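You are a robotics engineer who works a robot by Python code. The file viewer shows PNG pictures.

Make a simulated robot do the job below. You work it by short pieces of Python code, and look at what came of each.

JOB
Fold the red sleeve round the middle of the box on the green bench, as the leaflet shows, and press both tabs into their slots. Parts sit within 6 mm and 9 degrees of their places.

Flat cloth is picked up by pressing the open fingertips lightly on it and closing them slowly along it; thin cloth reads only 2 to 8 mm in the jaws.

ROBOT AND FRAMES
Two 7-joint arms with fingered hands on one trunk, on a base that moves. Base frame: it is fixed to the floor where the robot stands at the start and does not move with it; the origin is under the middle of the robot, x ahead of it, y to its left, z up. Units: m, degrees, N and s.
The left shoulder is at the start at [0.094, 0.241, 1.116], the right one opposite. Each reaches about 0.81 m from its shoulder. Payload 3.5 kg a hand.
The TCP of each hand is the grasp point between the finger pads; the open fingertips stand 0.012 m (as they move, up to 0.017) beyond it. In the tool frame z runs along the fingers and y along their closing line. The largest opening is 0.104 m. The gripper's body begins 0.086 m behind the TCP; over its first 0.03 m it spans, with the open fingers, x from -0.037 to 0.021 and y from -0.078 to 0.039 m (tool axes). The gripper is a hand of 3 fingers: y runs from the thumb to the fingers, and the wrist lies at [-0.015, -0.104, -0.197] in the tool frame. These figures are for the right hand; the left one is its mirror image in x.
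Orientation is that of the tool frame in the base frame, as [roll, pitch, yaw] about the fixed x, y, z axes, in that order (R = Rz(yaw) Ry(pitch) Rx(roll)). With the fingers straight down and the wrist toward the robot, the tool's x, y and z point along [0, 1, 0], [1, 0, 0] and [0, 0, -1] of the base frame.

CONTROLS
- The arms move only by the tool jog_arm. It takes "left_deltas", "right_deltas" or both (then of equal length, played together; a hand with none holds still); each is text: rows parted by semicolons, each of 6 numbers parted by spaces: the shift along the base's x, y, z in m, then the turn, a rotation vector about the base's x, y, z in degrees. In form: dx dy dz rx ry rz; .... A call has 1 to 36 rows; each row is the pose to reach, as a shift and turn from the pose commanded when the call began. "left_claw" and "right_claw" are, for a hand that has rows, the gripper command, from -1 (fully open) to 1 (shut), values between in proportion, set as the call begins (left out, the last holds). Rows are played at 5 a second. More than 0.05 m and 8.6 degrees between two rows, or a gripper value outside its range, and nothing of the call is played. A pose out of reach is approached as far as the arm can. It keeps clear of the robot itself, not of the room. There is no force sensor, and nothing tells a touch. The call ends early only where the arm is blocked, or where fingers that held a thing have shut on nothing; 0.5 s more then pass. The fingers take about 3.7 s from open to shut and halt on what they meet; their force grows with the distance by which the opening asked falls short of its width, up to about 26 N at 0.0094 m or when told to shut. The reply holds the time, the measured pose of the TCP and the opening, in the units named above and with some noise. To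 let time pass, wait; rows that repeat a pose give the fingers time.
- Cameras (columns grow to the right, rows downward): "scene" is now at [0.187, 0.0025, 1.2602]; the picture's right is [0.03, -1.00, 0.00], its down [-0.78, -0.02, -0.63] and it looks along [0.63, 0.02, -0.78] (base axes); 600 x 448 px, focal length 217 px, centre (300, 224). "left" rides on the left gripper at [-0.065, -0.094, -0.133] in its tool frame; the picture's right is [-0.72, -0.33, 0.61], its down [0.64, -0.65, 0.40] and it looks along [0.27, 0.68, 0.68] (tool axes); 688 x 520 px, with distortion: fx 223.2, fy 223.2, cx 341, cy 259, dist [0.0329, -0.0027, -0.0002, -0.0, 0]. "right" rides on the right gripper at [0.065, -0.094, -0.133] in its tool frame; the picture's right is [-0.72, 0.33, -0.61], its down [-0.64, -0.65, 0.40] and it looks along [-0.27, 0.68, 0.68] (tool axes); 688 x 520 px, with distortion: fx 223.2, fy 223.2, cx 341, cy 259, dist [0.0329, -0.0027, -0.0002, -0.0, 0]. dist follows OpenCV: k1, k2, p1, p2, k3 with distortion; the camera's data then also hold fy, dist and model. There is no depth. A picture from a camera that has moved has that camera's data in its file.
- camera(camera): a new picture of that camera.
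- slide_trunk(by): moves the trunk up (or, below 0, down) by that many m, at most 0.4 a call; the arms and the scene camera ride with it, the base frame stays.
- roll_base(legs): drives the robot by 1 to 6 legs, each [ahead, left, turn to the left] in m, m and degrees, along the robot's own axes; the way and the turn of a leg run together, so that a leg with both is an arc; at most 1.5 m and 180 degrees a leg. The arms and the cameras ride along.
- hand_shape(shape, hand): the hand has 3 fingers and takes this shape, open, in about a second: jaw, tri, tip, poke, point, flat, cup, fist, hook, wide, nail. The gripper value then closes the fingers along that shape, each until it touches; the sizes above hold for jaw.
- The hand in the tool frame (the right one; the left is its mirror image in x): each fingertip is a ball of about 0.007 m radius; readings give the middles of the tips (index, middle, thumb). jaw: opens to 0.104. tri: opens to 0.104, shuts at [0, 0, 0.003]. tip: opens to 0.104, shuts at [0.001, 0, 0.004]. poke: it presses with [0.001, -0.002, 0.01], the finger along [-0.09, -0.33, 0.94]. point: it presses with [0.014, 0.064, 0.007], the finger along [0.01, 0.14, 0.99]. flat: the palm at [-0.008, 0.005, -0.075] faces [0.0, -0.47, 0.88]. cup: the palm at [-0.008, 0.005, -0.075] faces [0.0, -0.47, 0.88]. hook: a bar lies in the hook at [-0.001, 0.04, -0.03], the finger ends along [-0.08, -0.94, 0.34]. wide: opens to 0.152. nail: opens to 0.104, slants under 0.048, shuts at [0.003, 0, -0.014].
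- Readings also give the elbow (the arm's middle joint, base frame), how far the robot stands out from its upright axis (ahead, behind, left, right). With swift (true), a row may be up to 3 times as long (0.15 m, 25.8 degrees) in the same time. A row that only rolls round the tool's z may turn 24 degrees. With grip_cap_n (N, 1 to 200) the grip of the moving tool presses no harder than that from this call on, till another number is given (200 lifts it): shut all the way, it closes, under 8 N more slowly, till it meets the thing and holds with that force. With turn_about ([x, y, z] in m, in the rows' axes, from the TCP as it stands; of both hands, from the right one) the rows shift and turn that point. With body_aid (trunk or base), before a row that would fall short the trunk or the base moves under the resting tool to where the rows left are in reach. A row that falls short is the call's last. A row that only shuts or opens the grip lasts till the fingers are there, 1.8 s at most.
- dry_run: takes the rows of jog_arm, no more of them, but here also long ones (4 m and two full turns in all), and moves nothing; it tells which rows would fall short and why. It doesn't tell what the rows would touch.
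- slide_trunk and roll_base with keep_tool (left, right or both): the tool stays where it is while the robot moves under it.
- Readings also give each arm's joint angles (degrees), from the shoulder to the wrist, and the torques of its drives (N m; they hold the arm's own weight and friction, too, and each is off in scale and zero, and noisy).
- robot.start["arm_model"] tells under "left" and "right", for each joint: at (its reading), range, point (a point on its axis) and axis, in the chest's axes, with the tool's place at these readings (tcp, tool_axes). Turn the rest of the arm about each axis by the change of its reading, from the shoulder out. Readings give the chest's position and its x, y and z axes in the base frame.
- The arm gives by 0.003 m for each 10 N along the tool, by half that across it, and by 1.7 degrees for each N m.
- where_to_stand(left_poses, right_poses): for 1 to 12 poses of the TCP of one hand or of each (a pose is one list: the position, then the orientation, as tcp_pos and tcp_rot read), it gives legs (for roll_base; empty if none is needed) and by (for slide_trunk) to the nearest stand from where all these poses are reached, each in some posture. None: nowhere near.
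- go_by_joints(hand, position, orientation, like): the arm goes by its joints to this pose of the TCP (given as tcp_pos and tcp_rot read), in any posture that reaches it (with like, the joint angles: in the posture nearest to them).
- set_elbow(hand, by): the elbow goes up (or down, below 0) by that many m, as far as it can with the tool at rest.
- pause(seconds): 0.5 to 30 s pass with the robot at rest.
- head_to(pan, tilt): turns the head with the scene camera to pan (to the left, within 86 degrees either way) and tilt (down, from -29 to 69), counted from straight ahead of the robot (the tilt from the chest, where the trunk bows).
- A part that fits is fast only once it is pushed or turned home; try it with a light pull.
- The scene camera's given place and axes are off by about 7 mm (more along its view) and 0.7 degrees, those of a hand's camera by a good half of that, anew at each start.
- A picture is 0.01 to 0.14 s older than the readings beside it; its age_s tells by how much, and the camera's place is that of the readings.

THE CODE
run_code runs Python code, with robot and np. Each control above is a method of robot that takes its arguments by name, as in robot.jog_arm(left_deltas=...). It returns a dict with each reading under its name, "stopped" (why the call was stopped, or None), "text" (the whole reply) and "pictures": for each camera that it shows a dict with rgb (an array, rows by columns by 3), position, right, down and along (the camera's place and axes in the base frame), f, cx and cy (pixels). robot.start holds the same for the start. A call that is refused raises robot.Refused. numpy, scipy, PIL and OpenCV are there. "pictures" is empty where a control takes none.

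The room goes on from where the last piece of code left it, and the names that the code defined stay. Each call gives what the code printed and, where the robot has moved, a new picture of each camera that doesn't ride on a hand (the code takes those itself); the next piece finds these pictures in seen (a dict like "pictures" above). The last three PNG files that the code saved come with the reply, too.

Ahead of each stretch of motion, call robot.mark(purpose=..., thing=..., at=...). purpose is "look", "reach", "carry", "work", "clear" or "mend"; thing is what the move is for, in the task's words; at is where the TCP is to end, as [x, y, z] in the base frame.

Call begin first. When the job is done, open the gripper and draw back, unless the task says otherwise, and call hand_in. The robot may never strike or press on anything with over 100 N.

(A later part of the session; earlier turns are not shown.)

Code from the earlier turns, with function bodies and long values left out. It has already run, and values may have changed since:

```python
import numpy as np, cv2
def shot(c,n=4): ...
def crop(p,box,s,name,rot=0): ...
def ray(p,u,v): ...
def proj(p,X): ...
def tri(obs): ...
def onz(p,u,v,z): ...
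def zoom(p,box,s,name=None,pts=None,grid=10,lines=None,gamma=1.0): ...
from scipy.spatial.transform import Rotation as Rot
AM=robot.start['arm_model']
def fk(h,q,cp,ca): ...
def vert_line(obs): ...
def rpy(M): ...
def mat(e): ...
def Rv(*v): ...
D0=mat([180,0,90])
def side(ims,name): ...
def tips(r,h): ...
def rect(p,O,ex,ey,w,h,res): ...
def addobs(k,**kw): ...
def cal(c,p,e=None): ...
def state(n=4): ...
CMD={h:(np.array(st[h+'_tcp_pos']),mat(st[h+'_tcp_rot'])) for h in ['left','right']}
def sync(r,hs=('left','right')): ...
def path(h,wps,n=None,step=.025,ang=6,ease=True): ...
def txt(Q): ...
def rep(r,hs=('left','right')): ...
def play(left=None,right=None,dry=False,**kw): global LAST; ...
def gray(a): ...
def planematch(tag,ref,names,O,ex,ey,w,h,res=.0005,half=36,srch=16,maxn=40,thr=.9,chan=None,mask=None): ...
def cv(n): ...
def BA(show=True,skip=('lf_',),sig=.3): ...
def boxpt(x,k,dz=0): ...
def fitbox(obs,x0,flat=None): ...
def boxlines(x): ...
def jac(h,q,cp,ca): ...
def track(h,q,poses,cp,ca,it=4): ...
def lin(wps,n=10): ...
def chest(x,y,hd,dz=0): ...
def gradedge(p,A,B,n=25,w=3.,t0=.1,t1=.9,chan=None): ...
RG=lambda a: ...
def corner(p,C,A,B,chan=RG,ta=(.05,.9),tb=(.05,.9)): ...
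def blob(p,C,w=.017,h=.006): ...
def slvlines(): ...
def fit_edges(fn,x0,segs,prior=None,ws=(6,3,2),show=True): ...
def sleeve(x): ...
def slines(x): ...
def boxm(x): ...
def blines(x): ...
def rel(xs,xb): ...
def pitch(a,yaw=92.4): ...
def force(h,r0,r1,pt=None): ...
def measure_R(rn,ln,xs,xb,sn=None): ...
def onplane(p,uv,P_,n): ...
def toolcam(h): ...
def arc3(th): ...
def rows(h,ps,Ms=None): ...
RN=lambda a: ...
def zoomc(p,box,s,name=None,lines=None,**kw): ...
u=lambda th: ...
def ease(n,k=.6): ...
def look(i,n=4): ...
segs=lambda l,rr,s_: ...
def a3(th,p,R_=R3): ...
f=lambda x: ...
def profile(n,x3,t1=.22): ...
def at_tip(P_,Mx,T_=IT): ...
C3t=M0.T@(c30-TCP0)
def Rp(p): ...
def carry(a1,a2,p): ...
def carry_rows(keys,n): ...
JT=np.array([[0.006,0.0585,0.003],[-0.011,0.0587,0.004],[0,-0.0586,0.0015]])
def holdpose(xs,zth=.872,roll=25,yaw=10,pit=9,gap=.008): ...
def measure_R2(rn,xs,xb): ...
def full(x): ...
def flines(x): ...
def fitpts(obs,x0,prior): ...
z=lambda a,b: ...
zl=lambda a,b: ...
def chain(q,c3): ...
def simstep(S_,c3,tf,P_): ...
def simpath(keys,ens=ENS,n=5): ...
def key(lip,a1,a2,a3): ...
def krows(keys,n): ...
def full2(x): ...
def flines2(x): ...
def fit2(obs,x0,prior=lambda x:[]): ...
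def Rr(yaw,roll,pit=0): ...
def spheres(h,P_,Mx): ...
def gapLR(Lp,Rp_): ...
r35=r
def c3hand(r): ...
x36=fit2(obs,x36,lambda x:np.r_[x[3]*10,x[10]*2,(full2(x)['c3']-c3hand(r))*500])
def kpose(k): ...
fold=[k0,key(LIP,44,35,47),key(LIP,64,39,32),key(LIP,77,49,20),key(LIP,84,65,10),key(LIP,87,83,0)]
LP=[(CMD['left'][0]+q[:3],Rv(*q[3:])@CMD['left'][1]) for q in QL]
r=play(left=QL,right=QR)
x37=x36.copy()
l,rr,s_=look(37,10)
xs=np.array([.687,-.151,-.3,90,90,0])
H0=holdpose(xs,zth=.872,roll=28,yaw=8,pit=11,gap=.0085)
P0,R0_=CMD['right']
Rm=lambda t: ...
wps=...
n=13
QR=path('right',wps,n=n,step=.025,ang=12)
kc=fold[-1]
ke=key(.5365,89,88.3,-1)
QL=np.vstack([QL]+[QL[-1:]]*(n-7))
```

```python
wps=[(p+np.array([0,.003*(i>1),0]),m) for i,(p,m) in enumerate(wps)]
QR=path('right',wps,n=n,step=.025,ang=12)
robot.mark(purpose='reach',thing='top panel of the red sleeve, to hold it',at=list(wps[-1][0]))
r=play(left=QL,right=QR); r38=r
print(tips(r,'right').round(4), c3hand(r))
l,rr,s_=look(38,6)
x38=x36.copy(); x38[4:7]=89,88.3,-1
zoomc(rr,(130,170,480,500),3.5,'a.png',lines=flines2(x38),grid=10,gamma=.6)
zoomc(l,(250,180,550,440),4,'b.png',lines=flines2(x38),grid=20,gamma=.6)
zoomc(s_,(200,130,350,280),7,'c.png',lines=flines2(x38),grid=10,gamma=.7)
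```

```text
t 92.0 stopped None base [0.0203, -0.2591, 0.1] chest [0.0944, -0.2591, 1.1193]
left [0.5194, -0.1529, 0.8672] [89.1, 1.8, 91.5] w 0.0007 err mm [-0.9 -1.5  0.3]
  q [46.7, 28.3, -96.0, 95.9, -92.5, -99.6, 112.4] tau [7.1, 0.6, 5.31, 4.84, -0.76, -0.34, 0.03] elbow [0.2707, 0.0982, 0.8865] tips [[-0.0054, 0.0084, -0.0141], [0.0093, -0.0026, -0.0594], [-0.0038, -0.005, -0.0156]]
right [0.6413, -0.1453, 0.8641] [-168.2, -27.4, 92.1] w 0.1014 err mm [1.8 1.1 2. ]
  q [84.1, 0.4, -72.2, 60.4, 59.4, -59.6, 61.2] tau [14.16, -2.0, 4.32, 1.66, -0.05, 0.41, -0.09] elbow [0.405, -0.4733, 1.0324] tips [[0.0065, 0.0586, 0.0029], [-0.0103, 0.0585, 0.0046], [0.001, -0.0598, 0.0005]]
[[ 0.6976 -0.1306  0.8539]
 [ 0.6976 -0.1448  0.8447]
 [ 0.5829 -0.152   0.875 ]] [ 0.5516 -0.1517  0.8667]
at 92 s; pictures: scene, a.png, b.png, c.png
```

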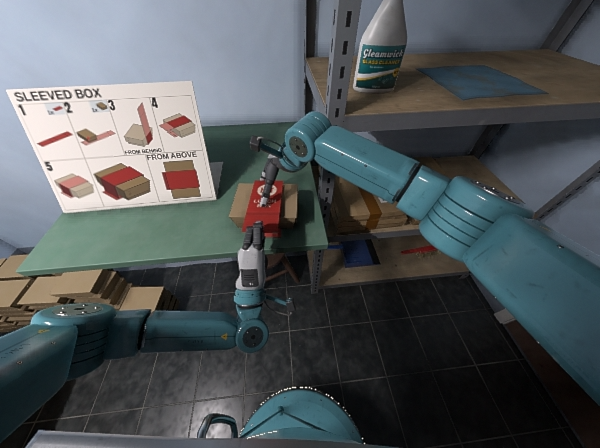

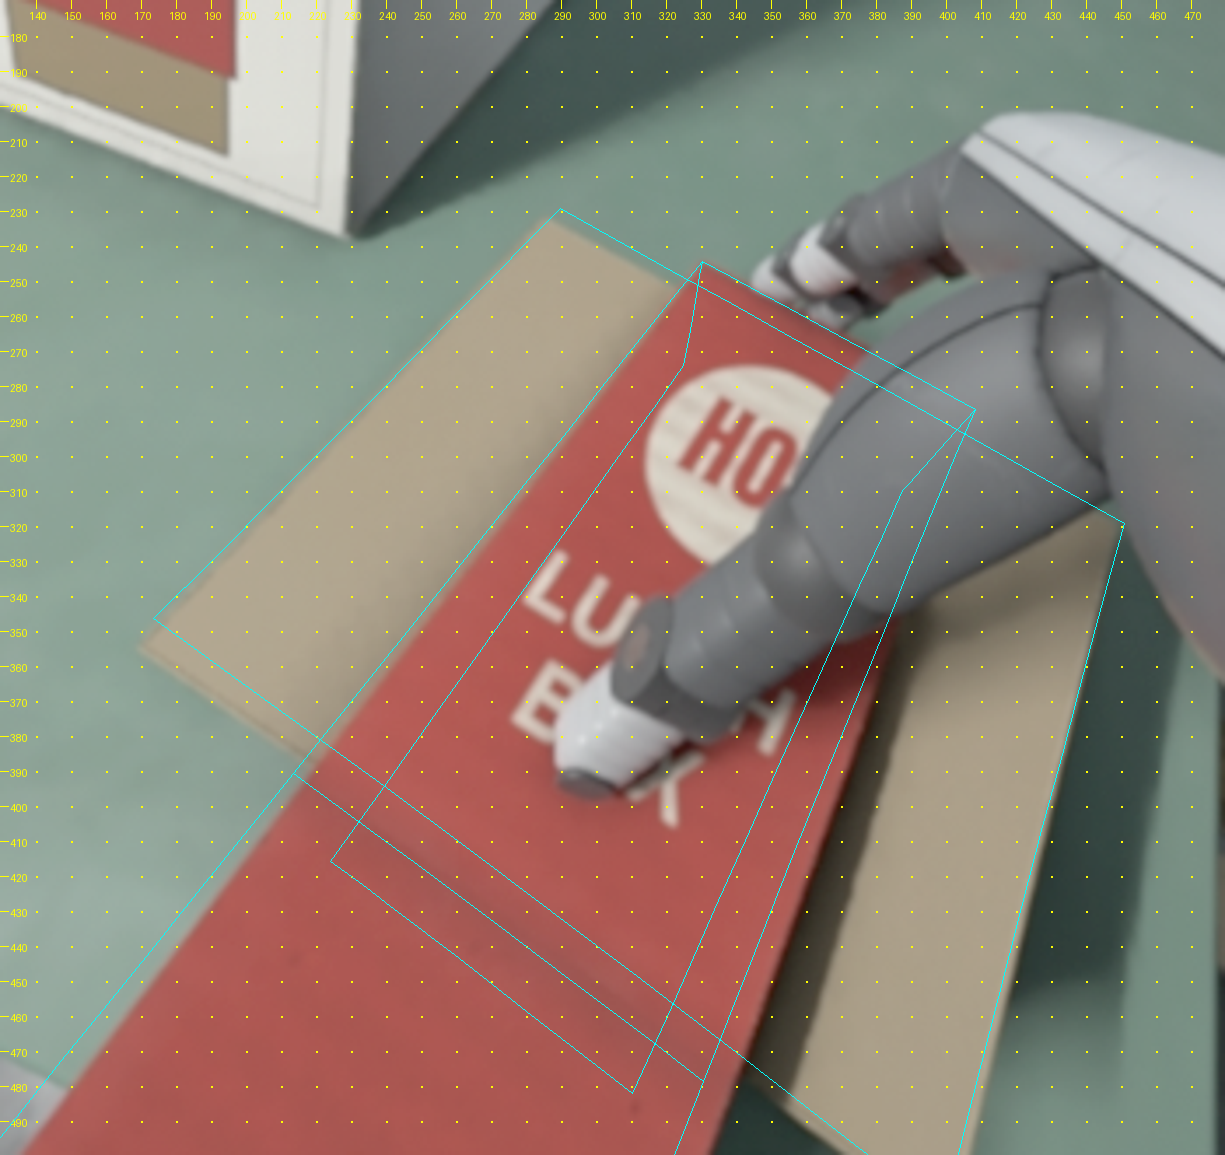

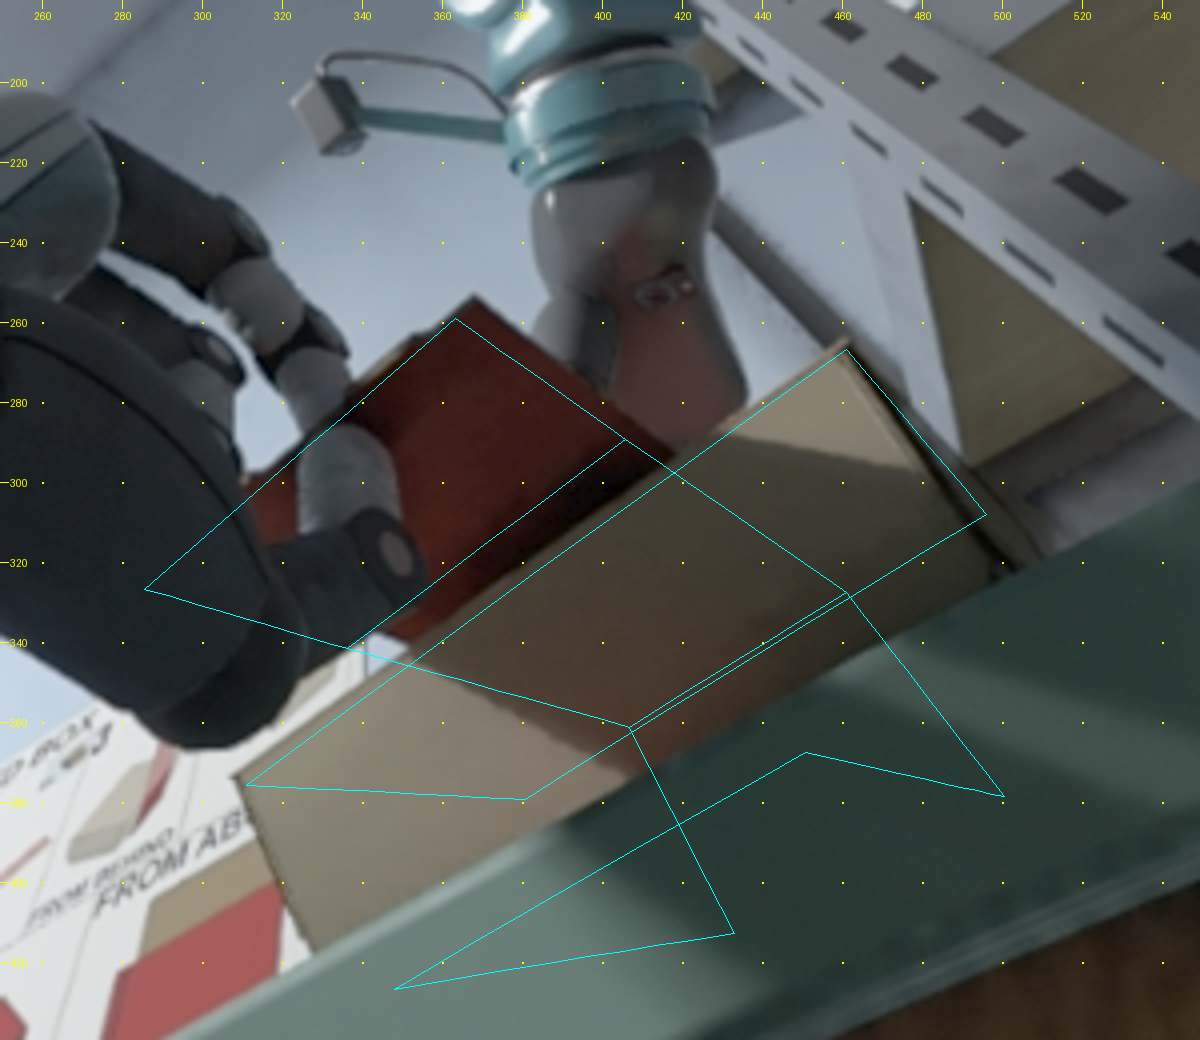

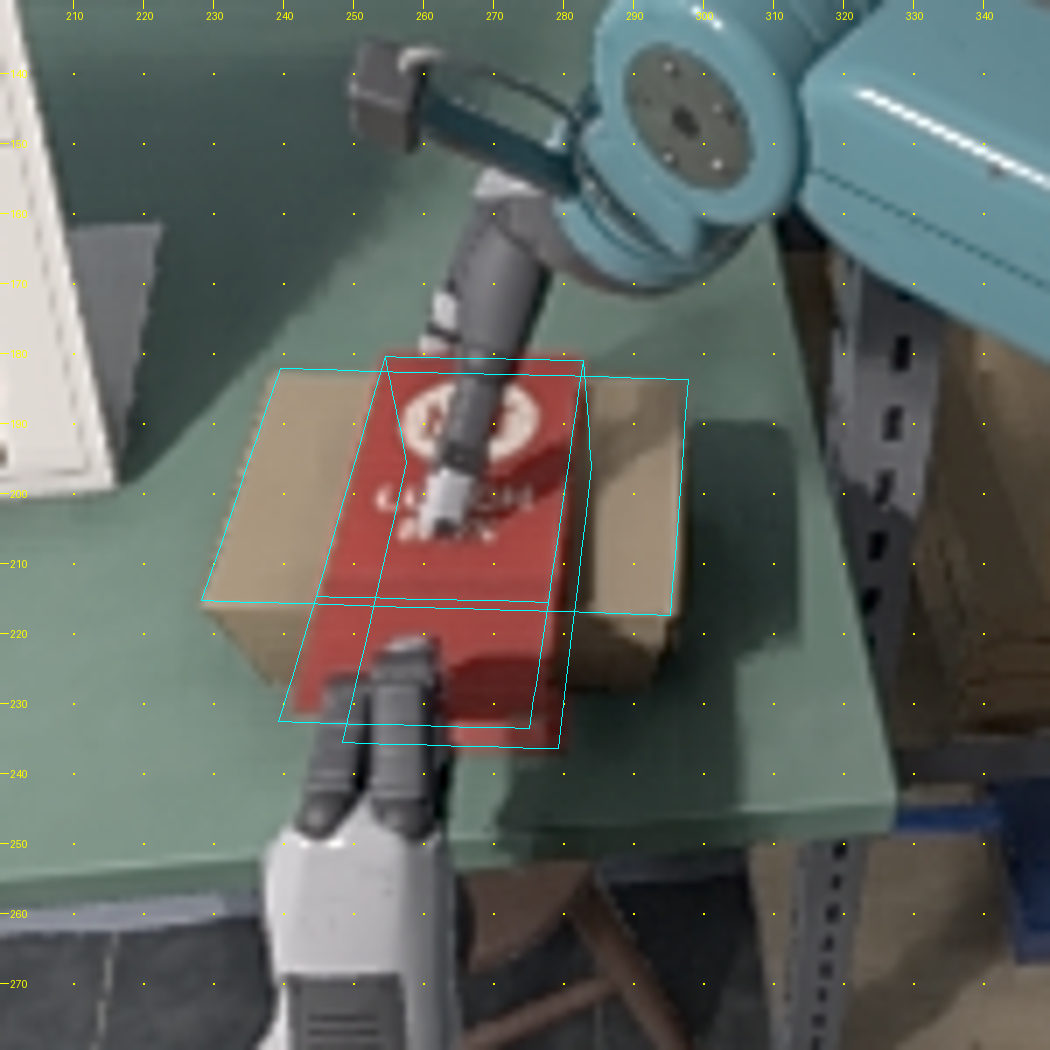

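```python
def Lo(a,yaw=0,roll=0): return Rv(0,0,yaw)@Rv(roll,0,0)@Rv(0,a,0)@D0
P0,R0_=CMD['left']
Q=path('left',[(P0+[-.018,0,.001],Rv(0,6,0)@R0_),(np.array([.468,-.151,.885]),Lo(-50))],n=9)
Q=np.vstack([np.zeros((1,6)),Q])
print(np.abs(np.diff(Q[:,3:],axis=0)).max())
robot.mark(purpose='clear',thing='front panel of the red sleeve',at=[.468,-.151,.885])
r=play(left=Q,left_claw=.6)
robot.mark(purpose='reach',thing='front panel of the red sleeve',at=[.468,-.151,.885])
r=robot.hand_shape(shape='poke',hand='left'); LAST=r; rep(r); r39=r
print(tips(r,'left').round(4),tips(r,'right').round(4))
l,rr,s_=look(39,6)
zoom(rr,(0,170,480,520),2.8,'a.png',grid=20,gamma=.6)
zoomc(l,(200,130,550,440),4,'b.png',grid=20,gamma=.6)
zoomc(s_,(200,130,350,300),7,'c.png',grid=10,gamma=.7)
```

```text
5.945693849577584
t 95.3 stopped None base [0.0203, -0.2591, 0.1] chest [0.0944, -0.259, 1.1194]
left [0.4686, -0.1527, 0.8863] [130.2, 0.0, 89.6] w 0.0218 err mm [ 0.6 -1.7  1.3]
  q [45.5, 37.5, -87.4, 139.6, -52.0, -95.7, 79.2] tau [5.55, 1.1, 4.67, 5.16, -1.15, 0.35, 0.04] elbow [0.2605, 0.142, 0.9026] tips [[-0.0014, 0.0187, -0.0139], [0.0086, -0.0042, -0.0473], [-0.0028, -0.0184, -0.0159]]
t 96.9 stopped None base [0.0203, -0.2591, 0.1] chest [0.0944, -0.259, 1.1194]
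left [0.4686, -0.1528, 0.8863] [130.1, 0.0, 89.4] w 0.0 err mm [ 0.6 -1.8  1.3]
  q [45.4, 37.5, -87.4, 139.6, -52.1, -95.7, 79.3] tau [6.19, 1.16, 4.93, 5.83, -0.99, 0.13, 0.02] elbow [0.2605, 0.142, 0.9026] tips [[-0.002, 0.0062, 0.0053], [0.0091, -0.0022, -0.0424], [-0.0105, 0.0009, -0.0376]]
right [0.6413, -0.1453, 0.8638] [-168.2, -27.5, 92.2] w 0.1001 err mm [1.8 1.1 1.7]
  q [84.1, 0.4, -72.2, 60.3, 59.5, -59.6, 61.1] tau [15.15, -1.79, 4.77, 2.04, -0.12, 0.57, 0.0] elbow [0.4044, -0.4756, 1.0326] tips [[0.0065, 0.0586, 0.0029], [-0.0103, 0.0585, 0.0046], [0.0003, -0.0592, 0.0014]]
[[ 0.4766 -0.1549  0.8876]
 [ 0.4348 -0.1433  0.9119]
 [ 0.4403 -0.163   0.9112]] [[ 0.6975 -0.1305  0.8537]
 [ 0.6976 -0.1447  0.8444]
 [ 0.5833 -0.1522  0.8735]]
at 97 s; pictures: scene, a.png, b.png, c.png
```

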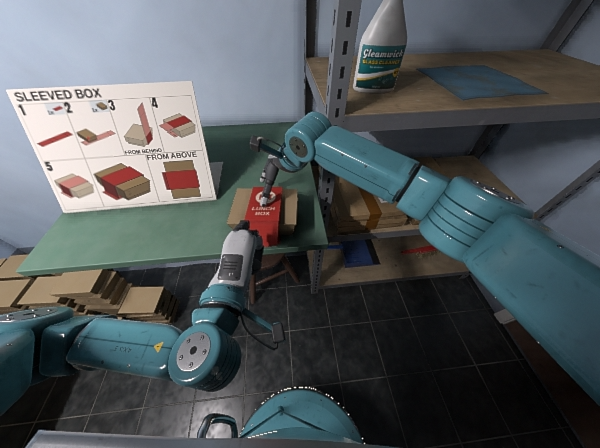

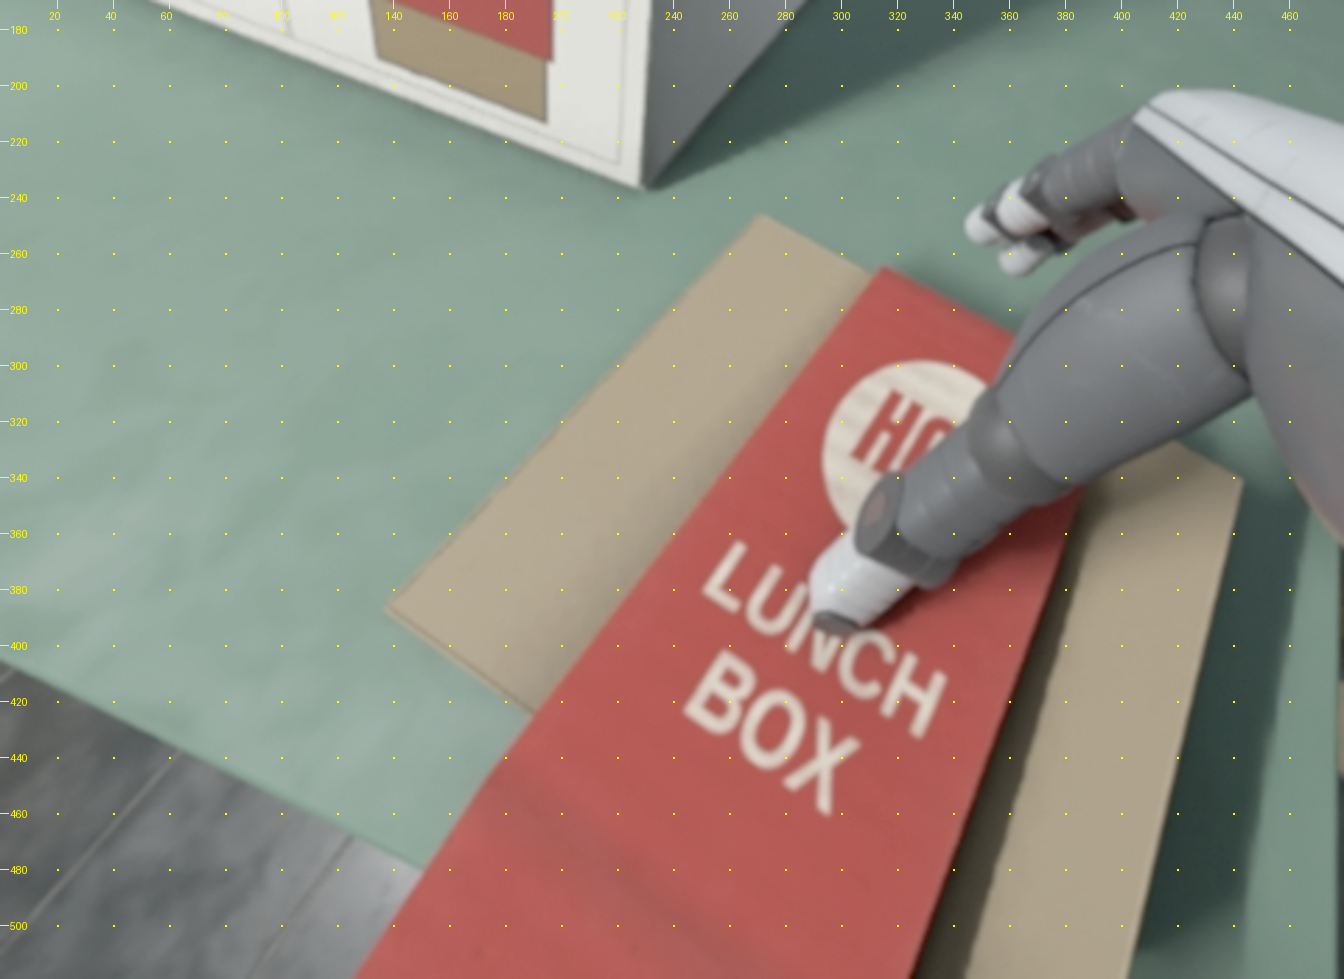

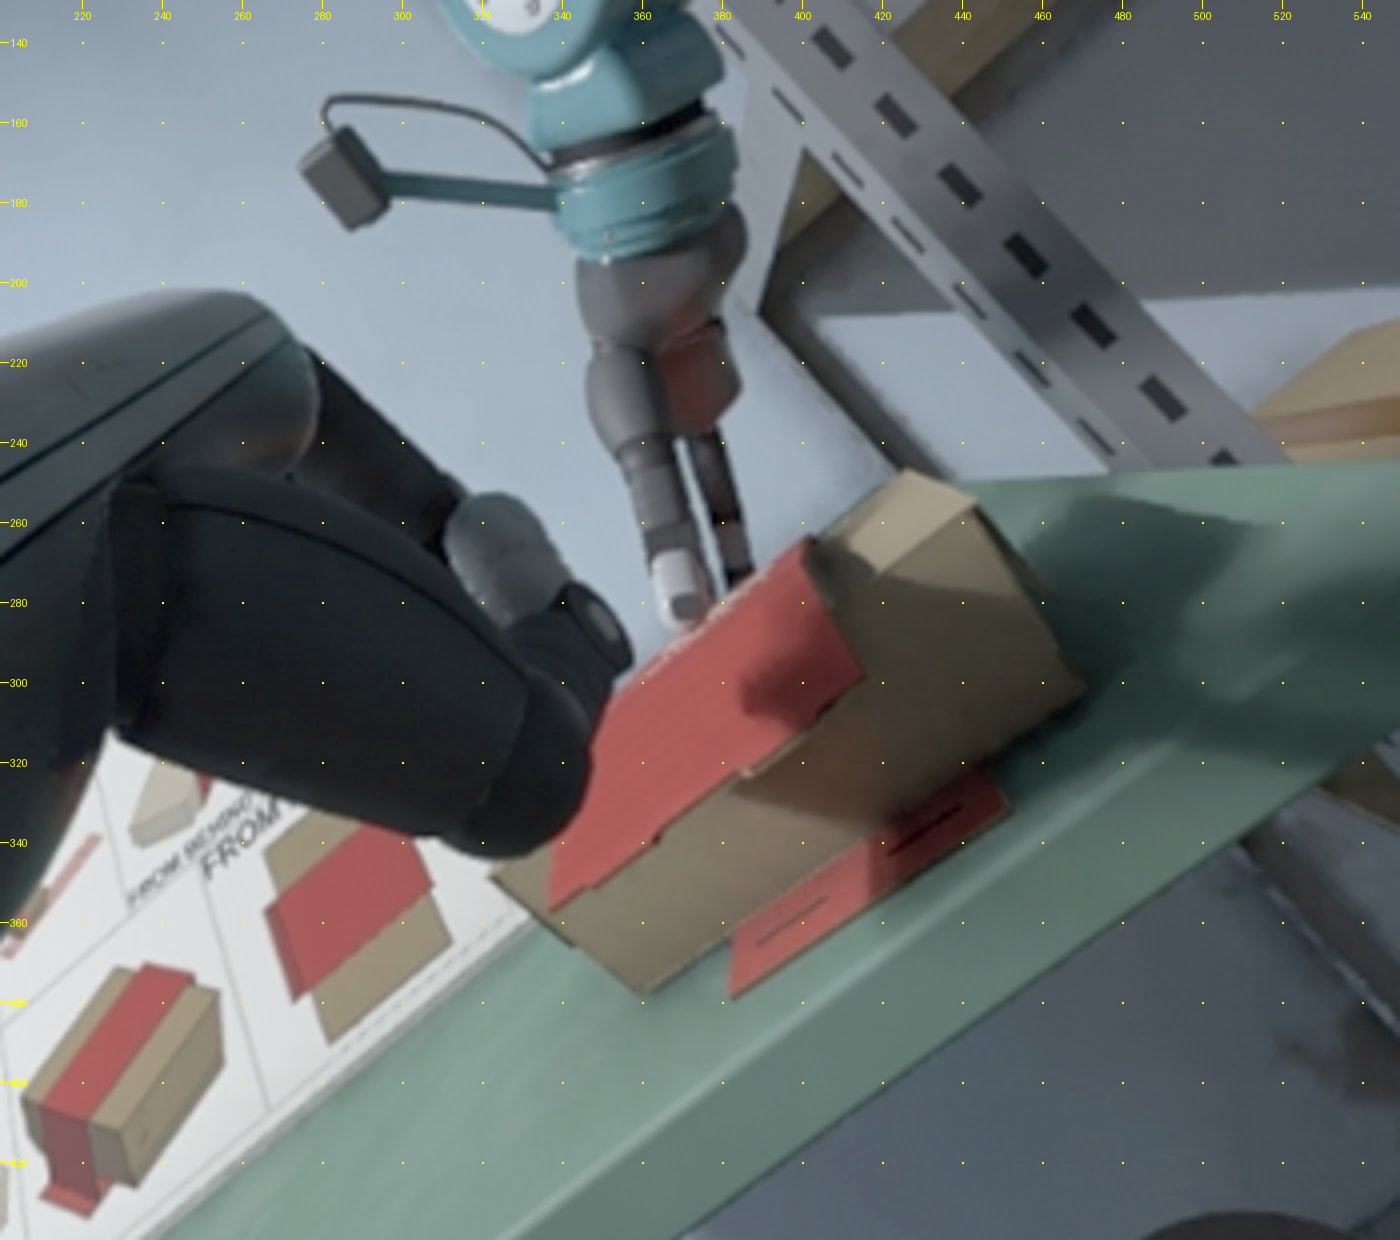

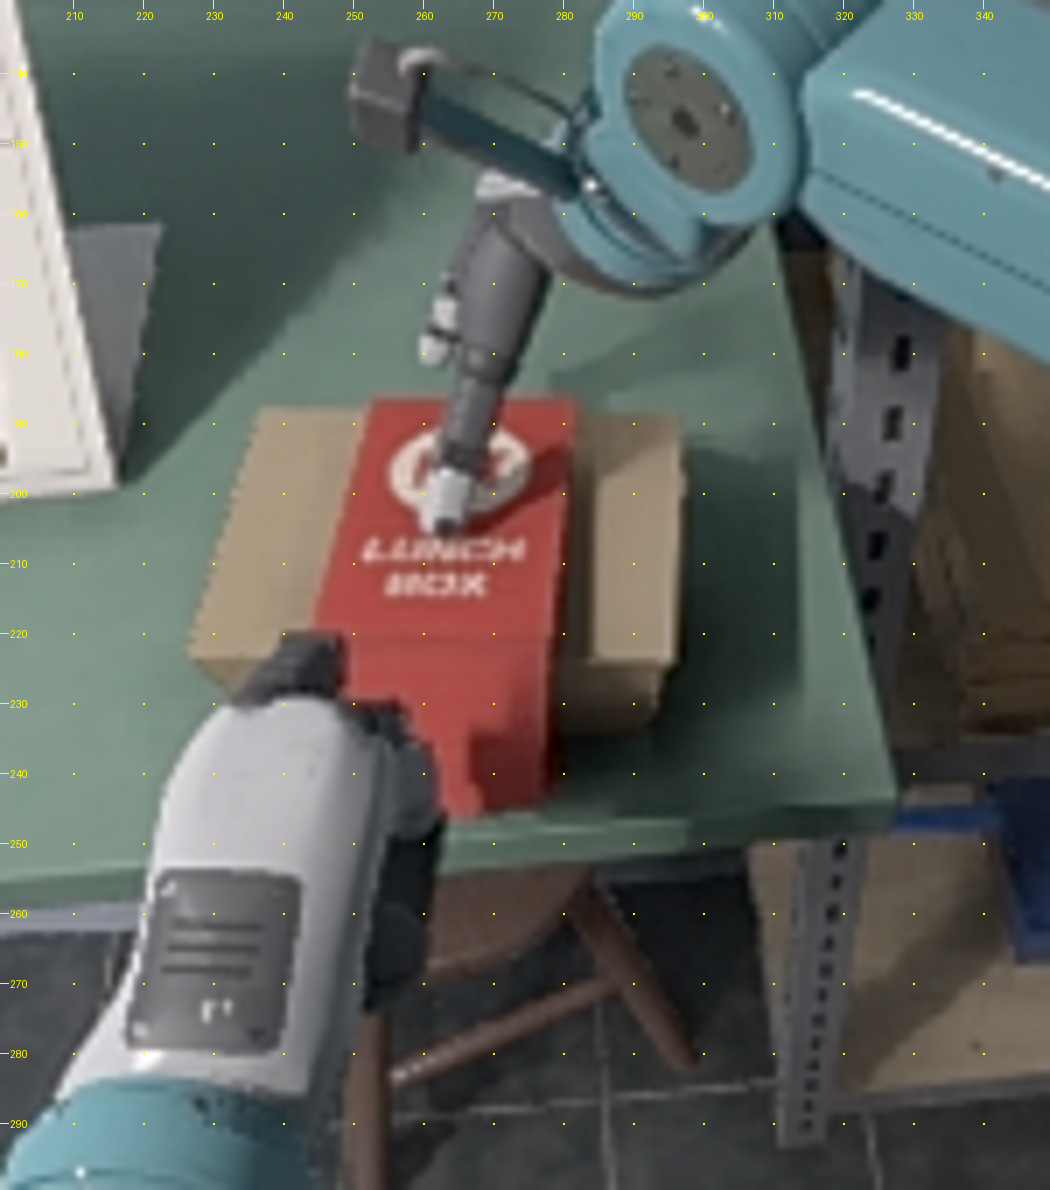

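```python
obs=[(rr,'NL',(136.5,386.5)),(rr,'FL',(271,245.5)),(rr,'FR',(443.7,340.5)),(rr,'c2L',(315,264.3)),(rr,'c3L',(174,447)),
(l,'NL',(321.5,348)),(l,'NR',(443.3,255.2)),(l,'FR',(426,246.7)),(l,'nL',(382,378.3)),(l,'nR',(451,331)),(l,'fL',(336.3,357.3)),(l,'fR',(415,298)),(l,'c3R',(400,270.5)),(l,'c2R',(401.5,263.5)),
(s_,'NL',(226,223)),(s_,'FL',(236.7,187.5)),(s_,'FR',(296.5,189)),(s_,'NR',(296,224.2)),(s_,'c2L',(252.3,186.2)),(s_,'c2R',(281.5,186.4))]
x39=fit2(obs,[.517,-.15,0,0,88,85,25,0,0,0,0],lambda x:np.r_[x[3]*1,x[10]*.5]); print(x39.round(4))
Mm=full2(x39)
for k in ['n','s','c1','c2','c3','f','bc']: print(k,Mm[k].round(4))
zoomc(l,(310,230,480,390),8,'b.png',lines=flines2(x39),grid=10,gamma=.6)
zoomc(rr,(120,220,480,520),3.5,'a.png',lines=flines2(x39),grid=20,gamma=.6)
print(force('right',r38,r39,tips(r39,'right')[2]))
```

```text
[-0.3 -0.5  0.2 -0.3 -0.9  0.  -0.8 -1.  -1.1 -0.8 -0.2  0.6  0.4 -1.8  0.5 -0.5  0.4 -0.5  1.1  0.1  0.  -0.1  0.4 -0.3  0.6  0.6  1.3 -1.3  0.3  0.3  0.3
  0.6  0.4 -0.2 -0.7  0.1  0.4  0.4  0.3  0.4  0.2 -0.1]
[ 0.5147 -0.1529  0.913   0.1669 91.6304 84.2647 18.3964  0.3551  1.571  -0.4143 -0.2375]
n [ 0.5147 -0.1529  0.803 ]
s [ 0.5289 -0.1527  0.803 ]
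c1 [ 0.6647 -0.1505  0.8034]
c2 [ 0.6629 -0.1505  0.8604]
c3 [ 0.5281 -0.1527  0.8697]
f [ 0.4731 -0.1536  0.8555]
bc [ 0.5969 -0.15    0.857 ]
[-0.6  0.1 -1.6]
at 97 s; pictures: b.png, a.png
```

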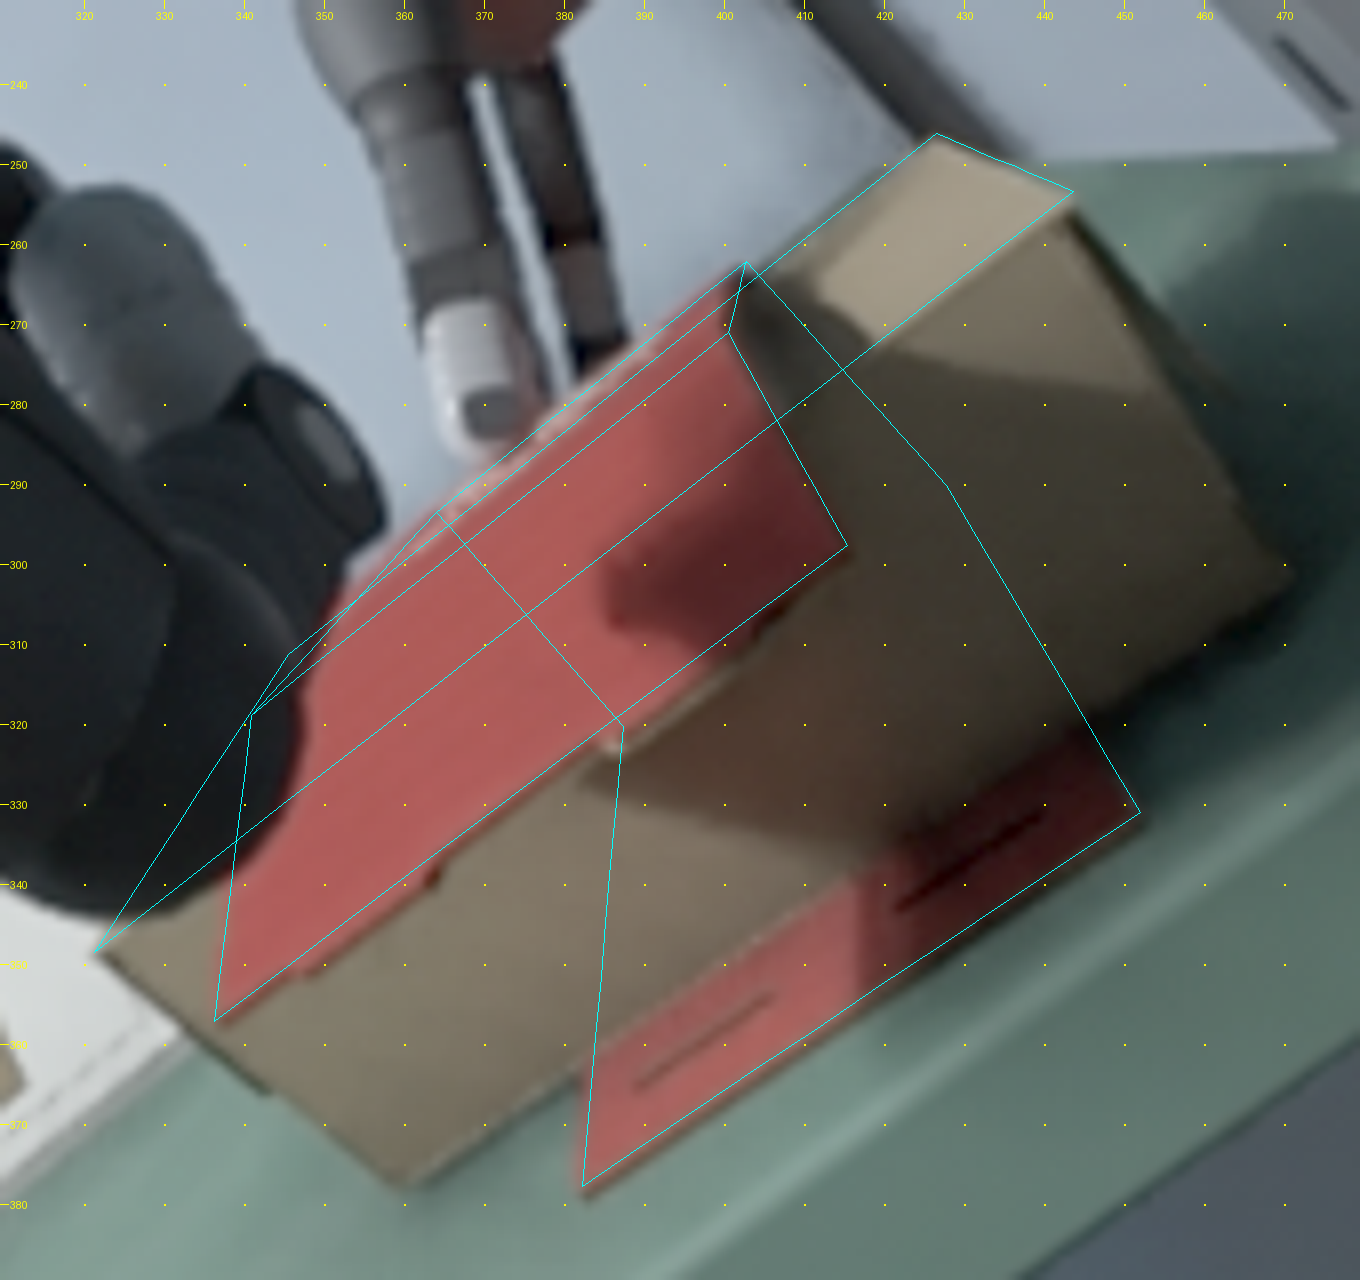

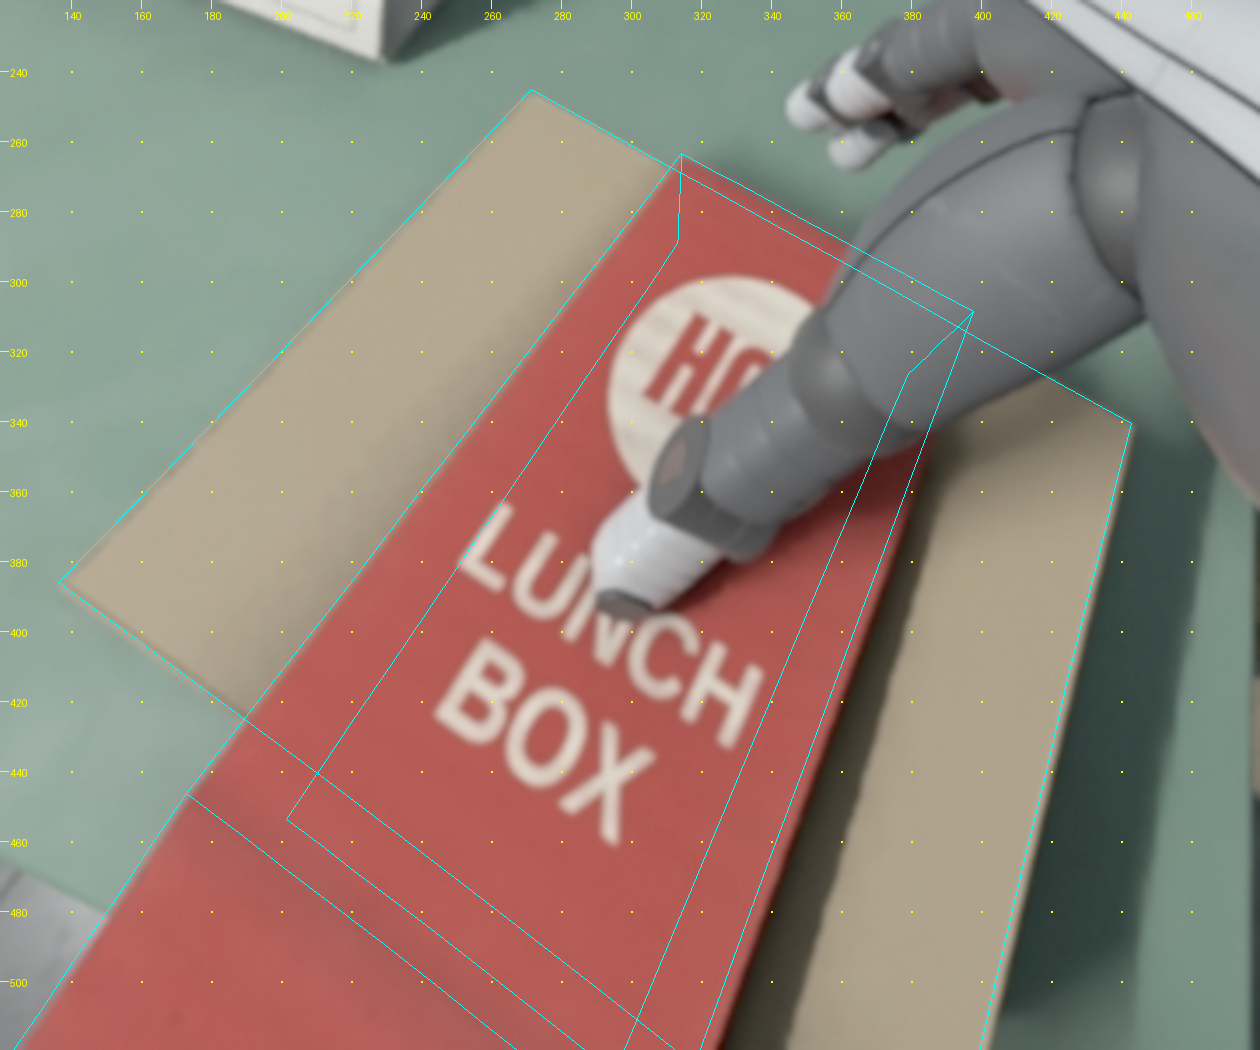

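```python
PT=np.array([-.002,.0062,.0053])
c3=np.array([.529,-.151,.867])
def pk(phi,rho=.039,c=c3):
    a=np.radians(phi); return c+np.array([-rho*np.cos(a)-.008*np.sin(a),0,-rho*np.sin(a)+.008*np.cos(a)])
LO=Lo(-45,20,-20)
wl=[at_tip(pk(14)+[0,0,.002],Lo(-48,8,-8),PT),at_tip(pk(35),Lo(-47,13,-13),PT),at_tip(pk(55),Lo(-46,17,-17),PT),at_tip(pk(76),LO,PT)]
n=12
QL=path('left',wl,n=n,step=.01)
QR=path('right',[(CMD['right'][0]+[-.0235,-.0005,-.001],CMD['right'][1])],n=8); QR=np.vstack([QR[:1]*0,QR[:1]*0,QR]+[QR[-1:]]*2)
d=robot.dry_run(left_deltas=txt(QL),right_deltas=txt(QR)); print(d['text'],gapLR(wl[-1],(CMD['right'][0]+QR[-1,:3],CMD['right'][1])))
if 'every row' in d['text']:
    robot.mark(purpose='work',thing='front panel of the red sleeve, folded down',at=list(wl[-1][0]))
    r=play(left=QL,right=QR); r40=r
    print(tips(r,'left').round(4),tips(r,'right').round(4))
    l,rr,s_=look(40,6)
    x40=x39.copy(); x40[4:7]=90,87,79
    zoomc(rr,(120,220,480,520),3.5,'a.png',lines=flines2(x40),grid=20,gamma=.6)
    zoomc(l,(230,150,480,400),5,'b.png',lines=flines2(x40),grid=10,gamma=.6)
```

```text
every row is in reach
left fingertips at the last pose, as now bent (base frame): [[0.511, -0.152, 0.831], [0.467, -0.147, 0.853], [0.478, -0.162, 0.859]]
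right fingertips at the last pose, as now bent (base frame): [[0.673, -0.132, 0.853], [0.674, -0.147, 0.844], [0.56, -0.153, 0.873]] (np.float64(0.072), (np.int64(8), np.int64(7)))
t 99.7 stopped None base [0.0203, -0.2591, 0.1] chest [0.0944, -0.259, 1.1195]
left [0.5018, -0.1537, 0.8283] [135.1, 20.0, 109.8] w 0.0 err mm [-1.8 -1.5 -1.5]
  q [32.8, 24.0, -73.3, 121.1, -56.5, -98.1, 98.4] tau [6.12, -1.25, 4.1, 5.6, -1.18, 0.15, 0.0] elbow [0.2279, 0.0796, 0.852] tips [[-0.0015, 0.0001, 0.0038], [0.0087, -0.0038, -0.0476], [-0.0052, -0.002, -0.0404]]
right [0.6171, -0.1463, 0.8622] [-168.2, -27.5, 92.2] w 0.1001 err mm [1.1 0.6 1.1]
  q [83.6, 4.0, -74.8, 69.7, 57.5, -60.8, 68.0] tau [14.56, -2.29, 5.38, 1.67, -0.08, 0.57, -0.05] elbow [0.4039, -0.4938, 1.0262] tips [[0.0064, 0.0594, 0.0023], [-0.0103, 0.0585, 0.0046], [0.0003, -0.0592, 0.0014]]
[[ 0.5052 -0.1549  0.8263]
 [ 0.4613 -0.1483  0.8545]
 [ 0.4721 -0.1597  0.8556]] [[ 0.6743 -0.1318  0.8524]
 [ 0.6734 -0.1457  0.8428]
 [ 0.5591 -0.1532  0.8719]]
at 100 s; pictures: scene, a.png, b.png
```

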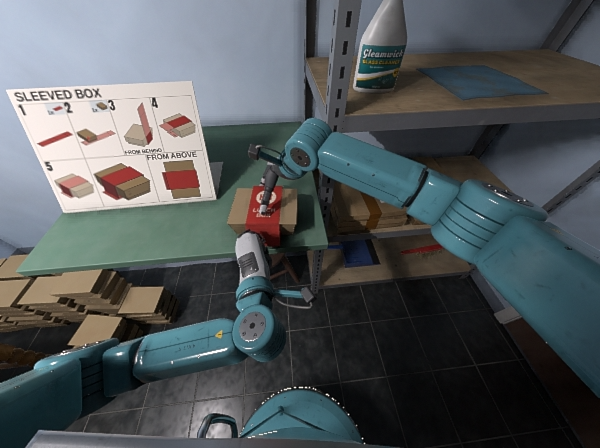

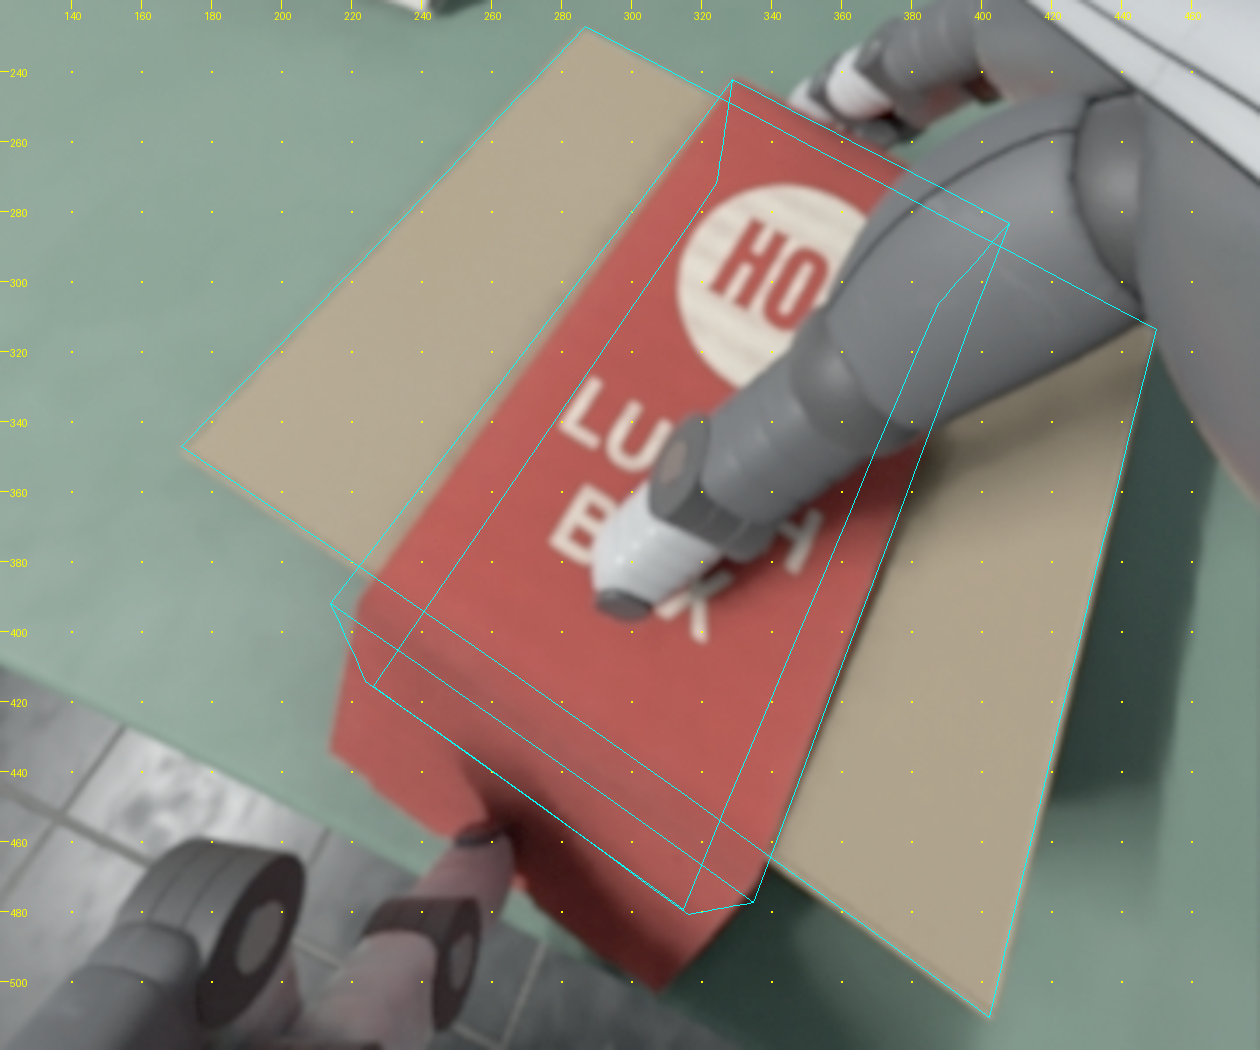

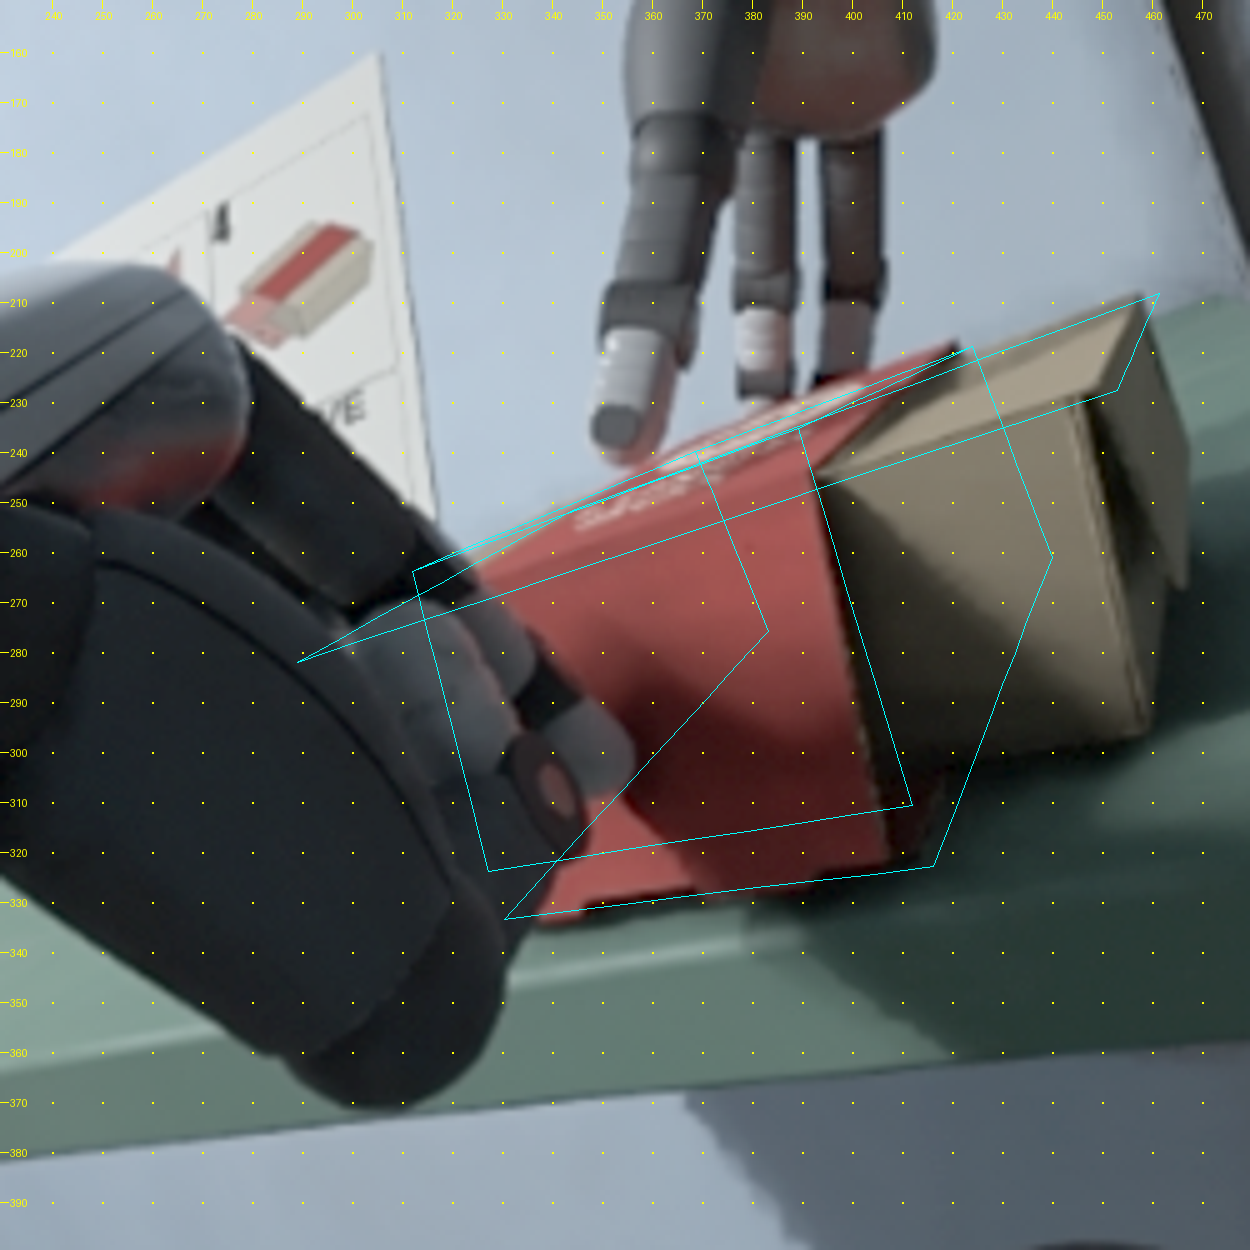

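```python
l,rr,s_=look(40,12)
zoom(l,(325,280,435,345),12,'a.png',grid=10,gamma=.4)
zoom(l,(335,195,475,305),9,'b.png',grid=10,gamma=.6)
zoom(rr,(195,370,365,520),7,'c.png',grid=10,gamma=.5)
```

```text
at 100 s; pictures: a.png, b.png, c.png
```

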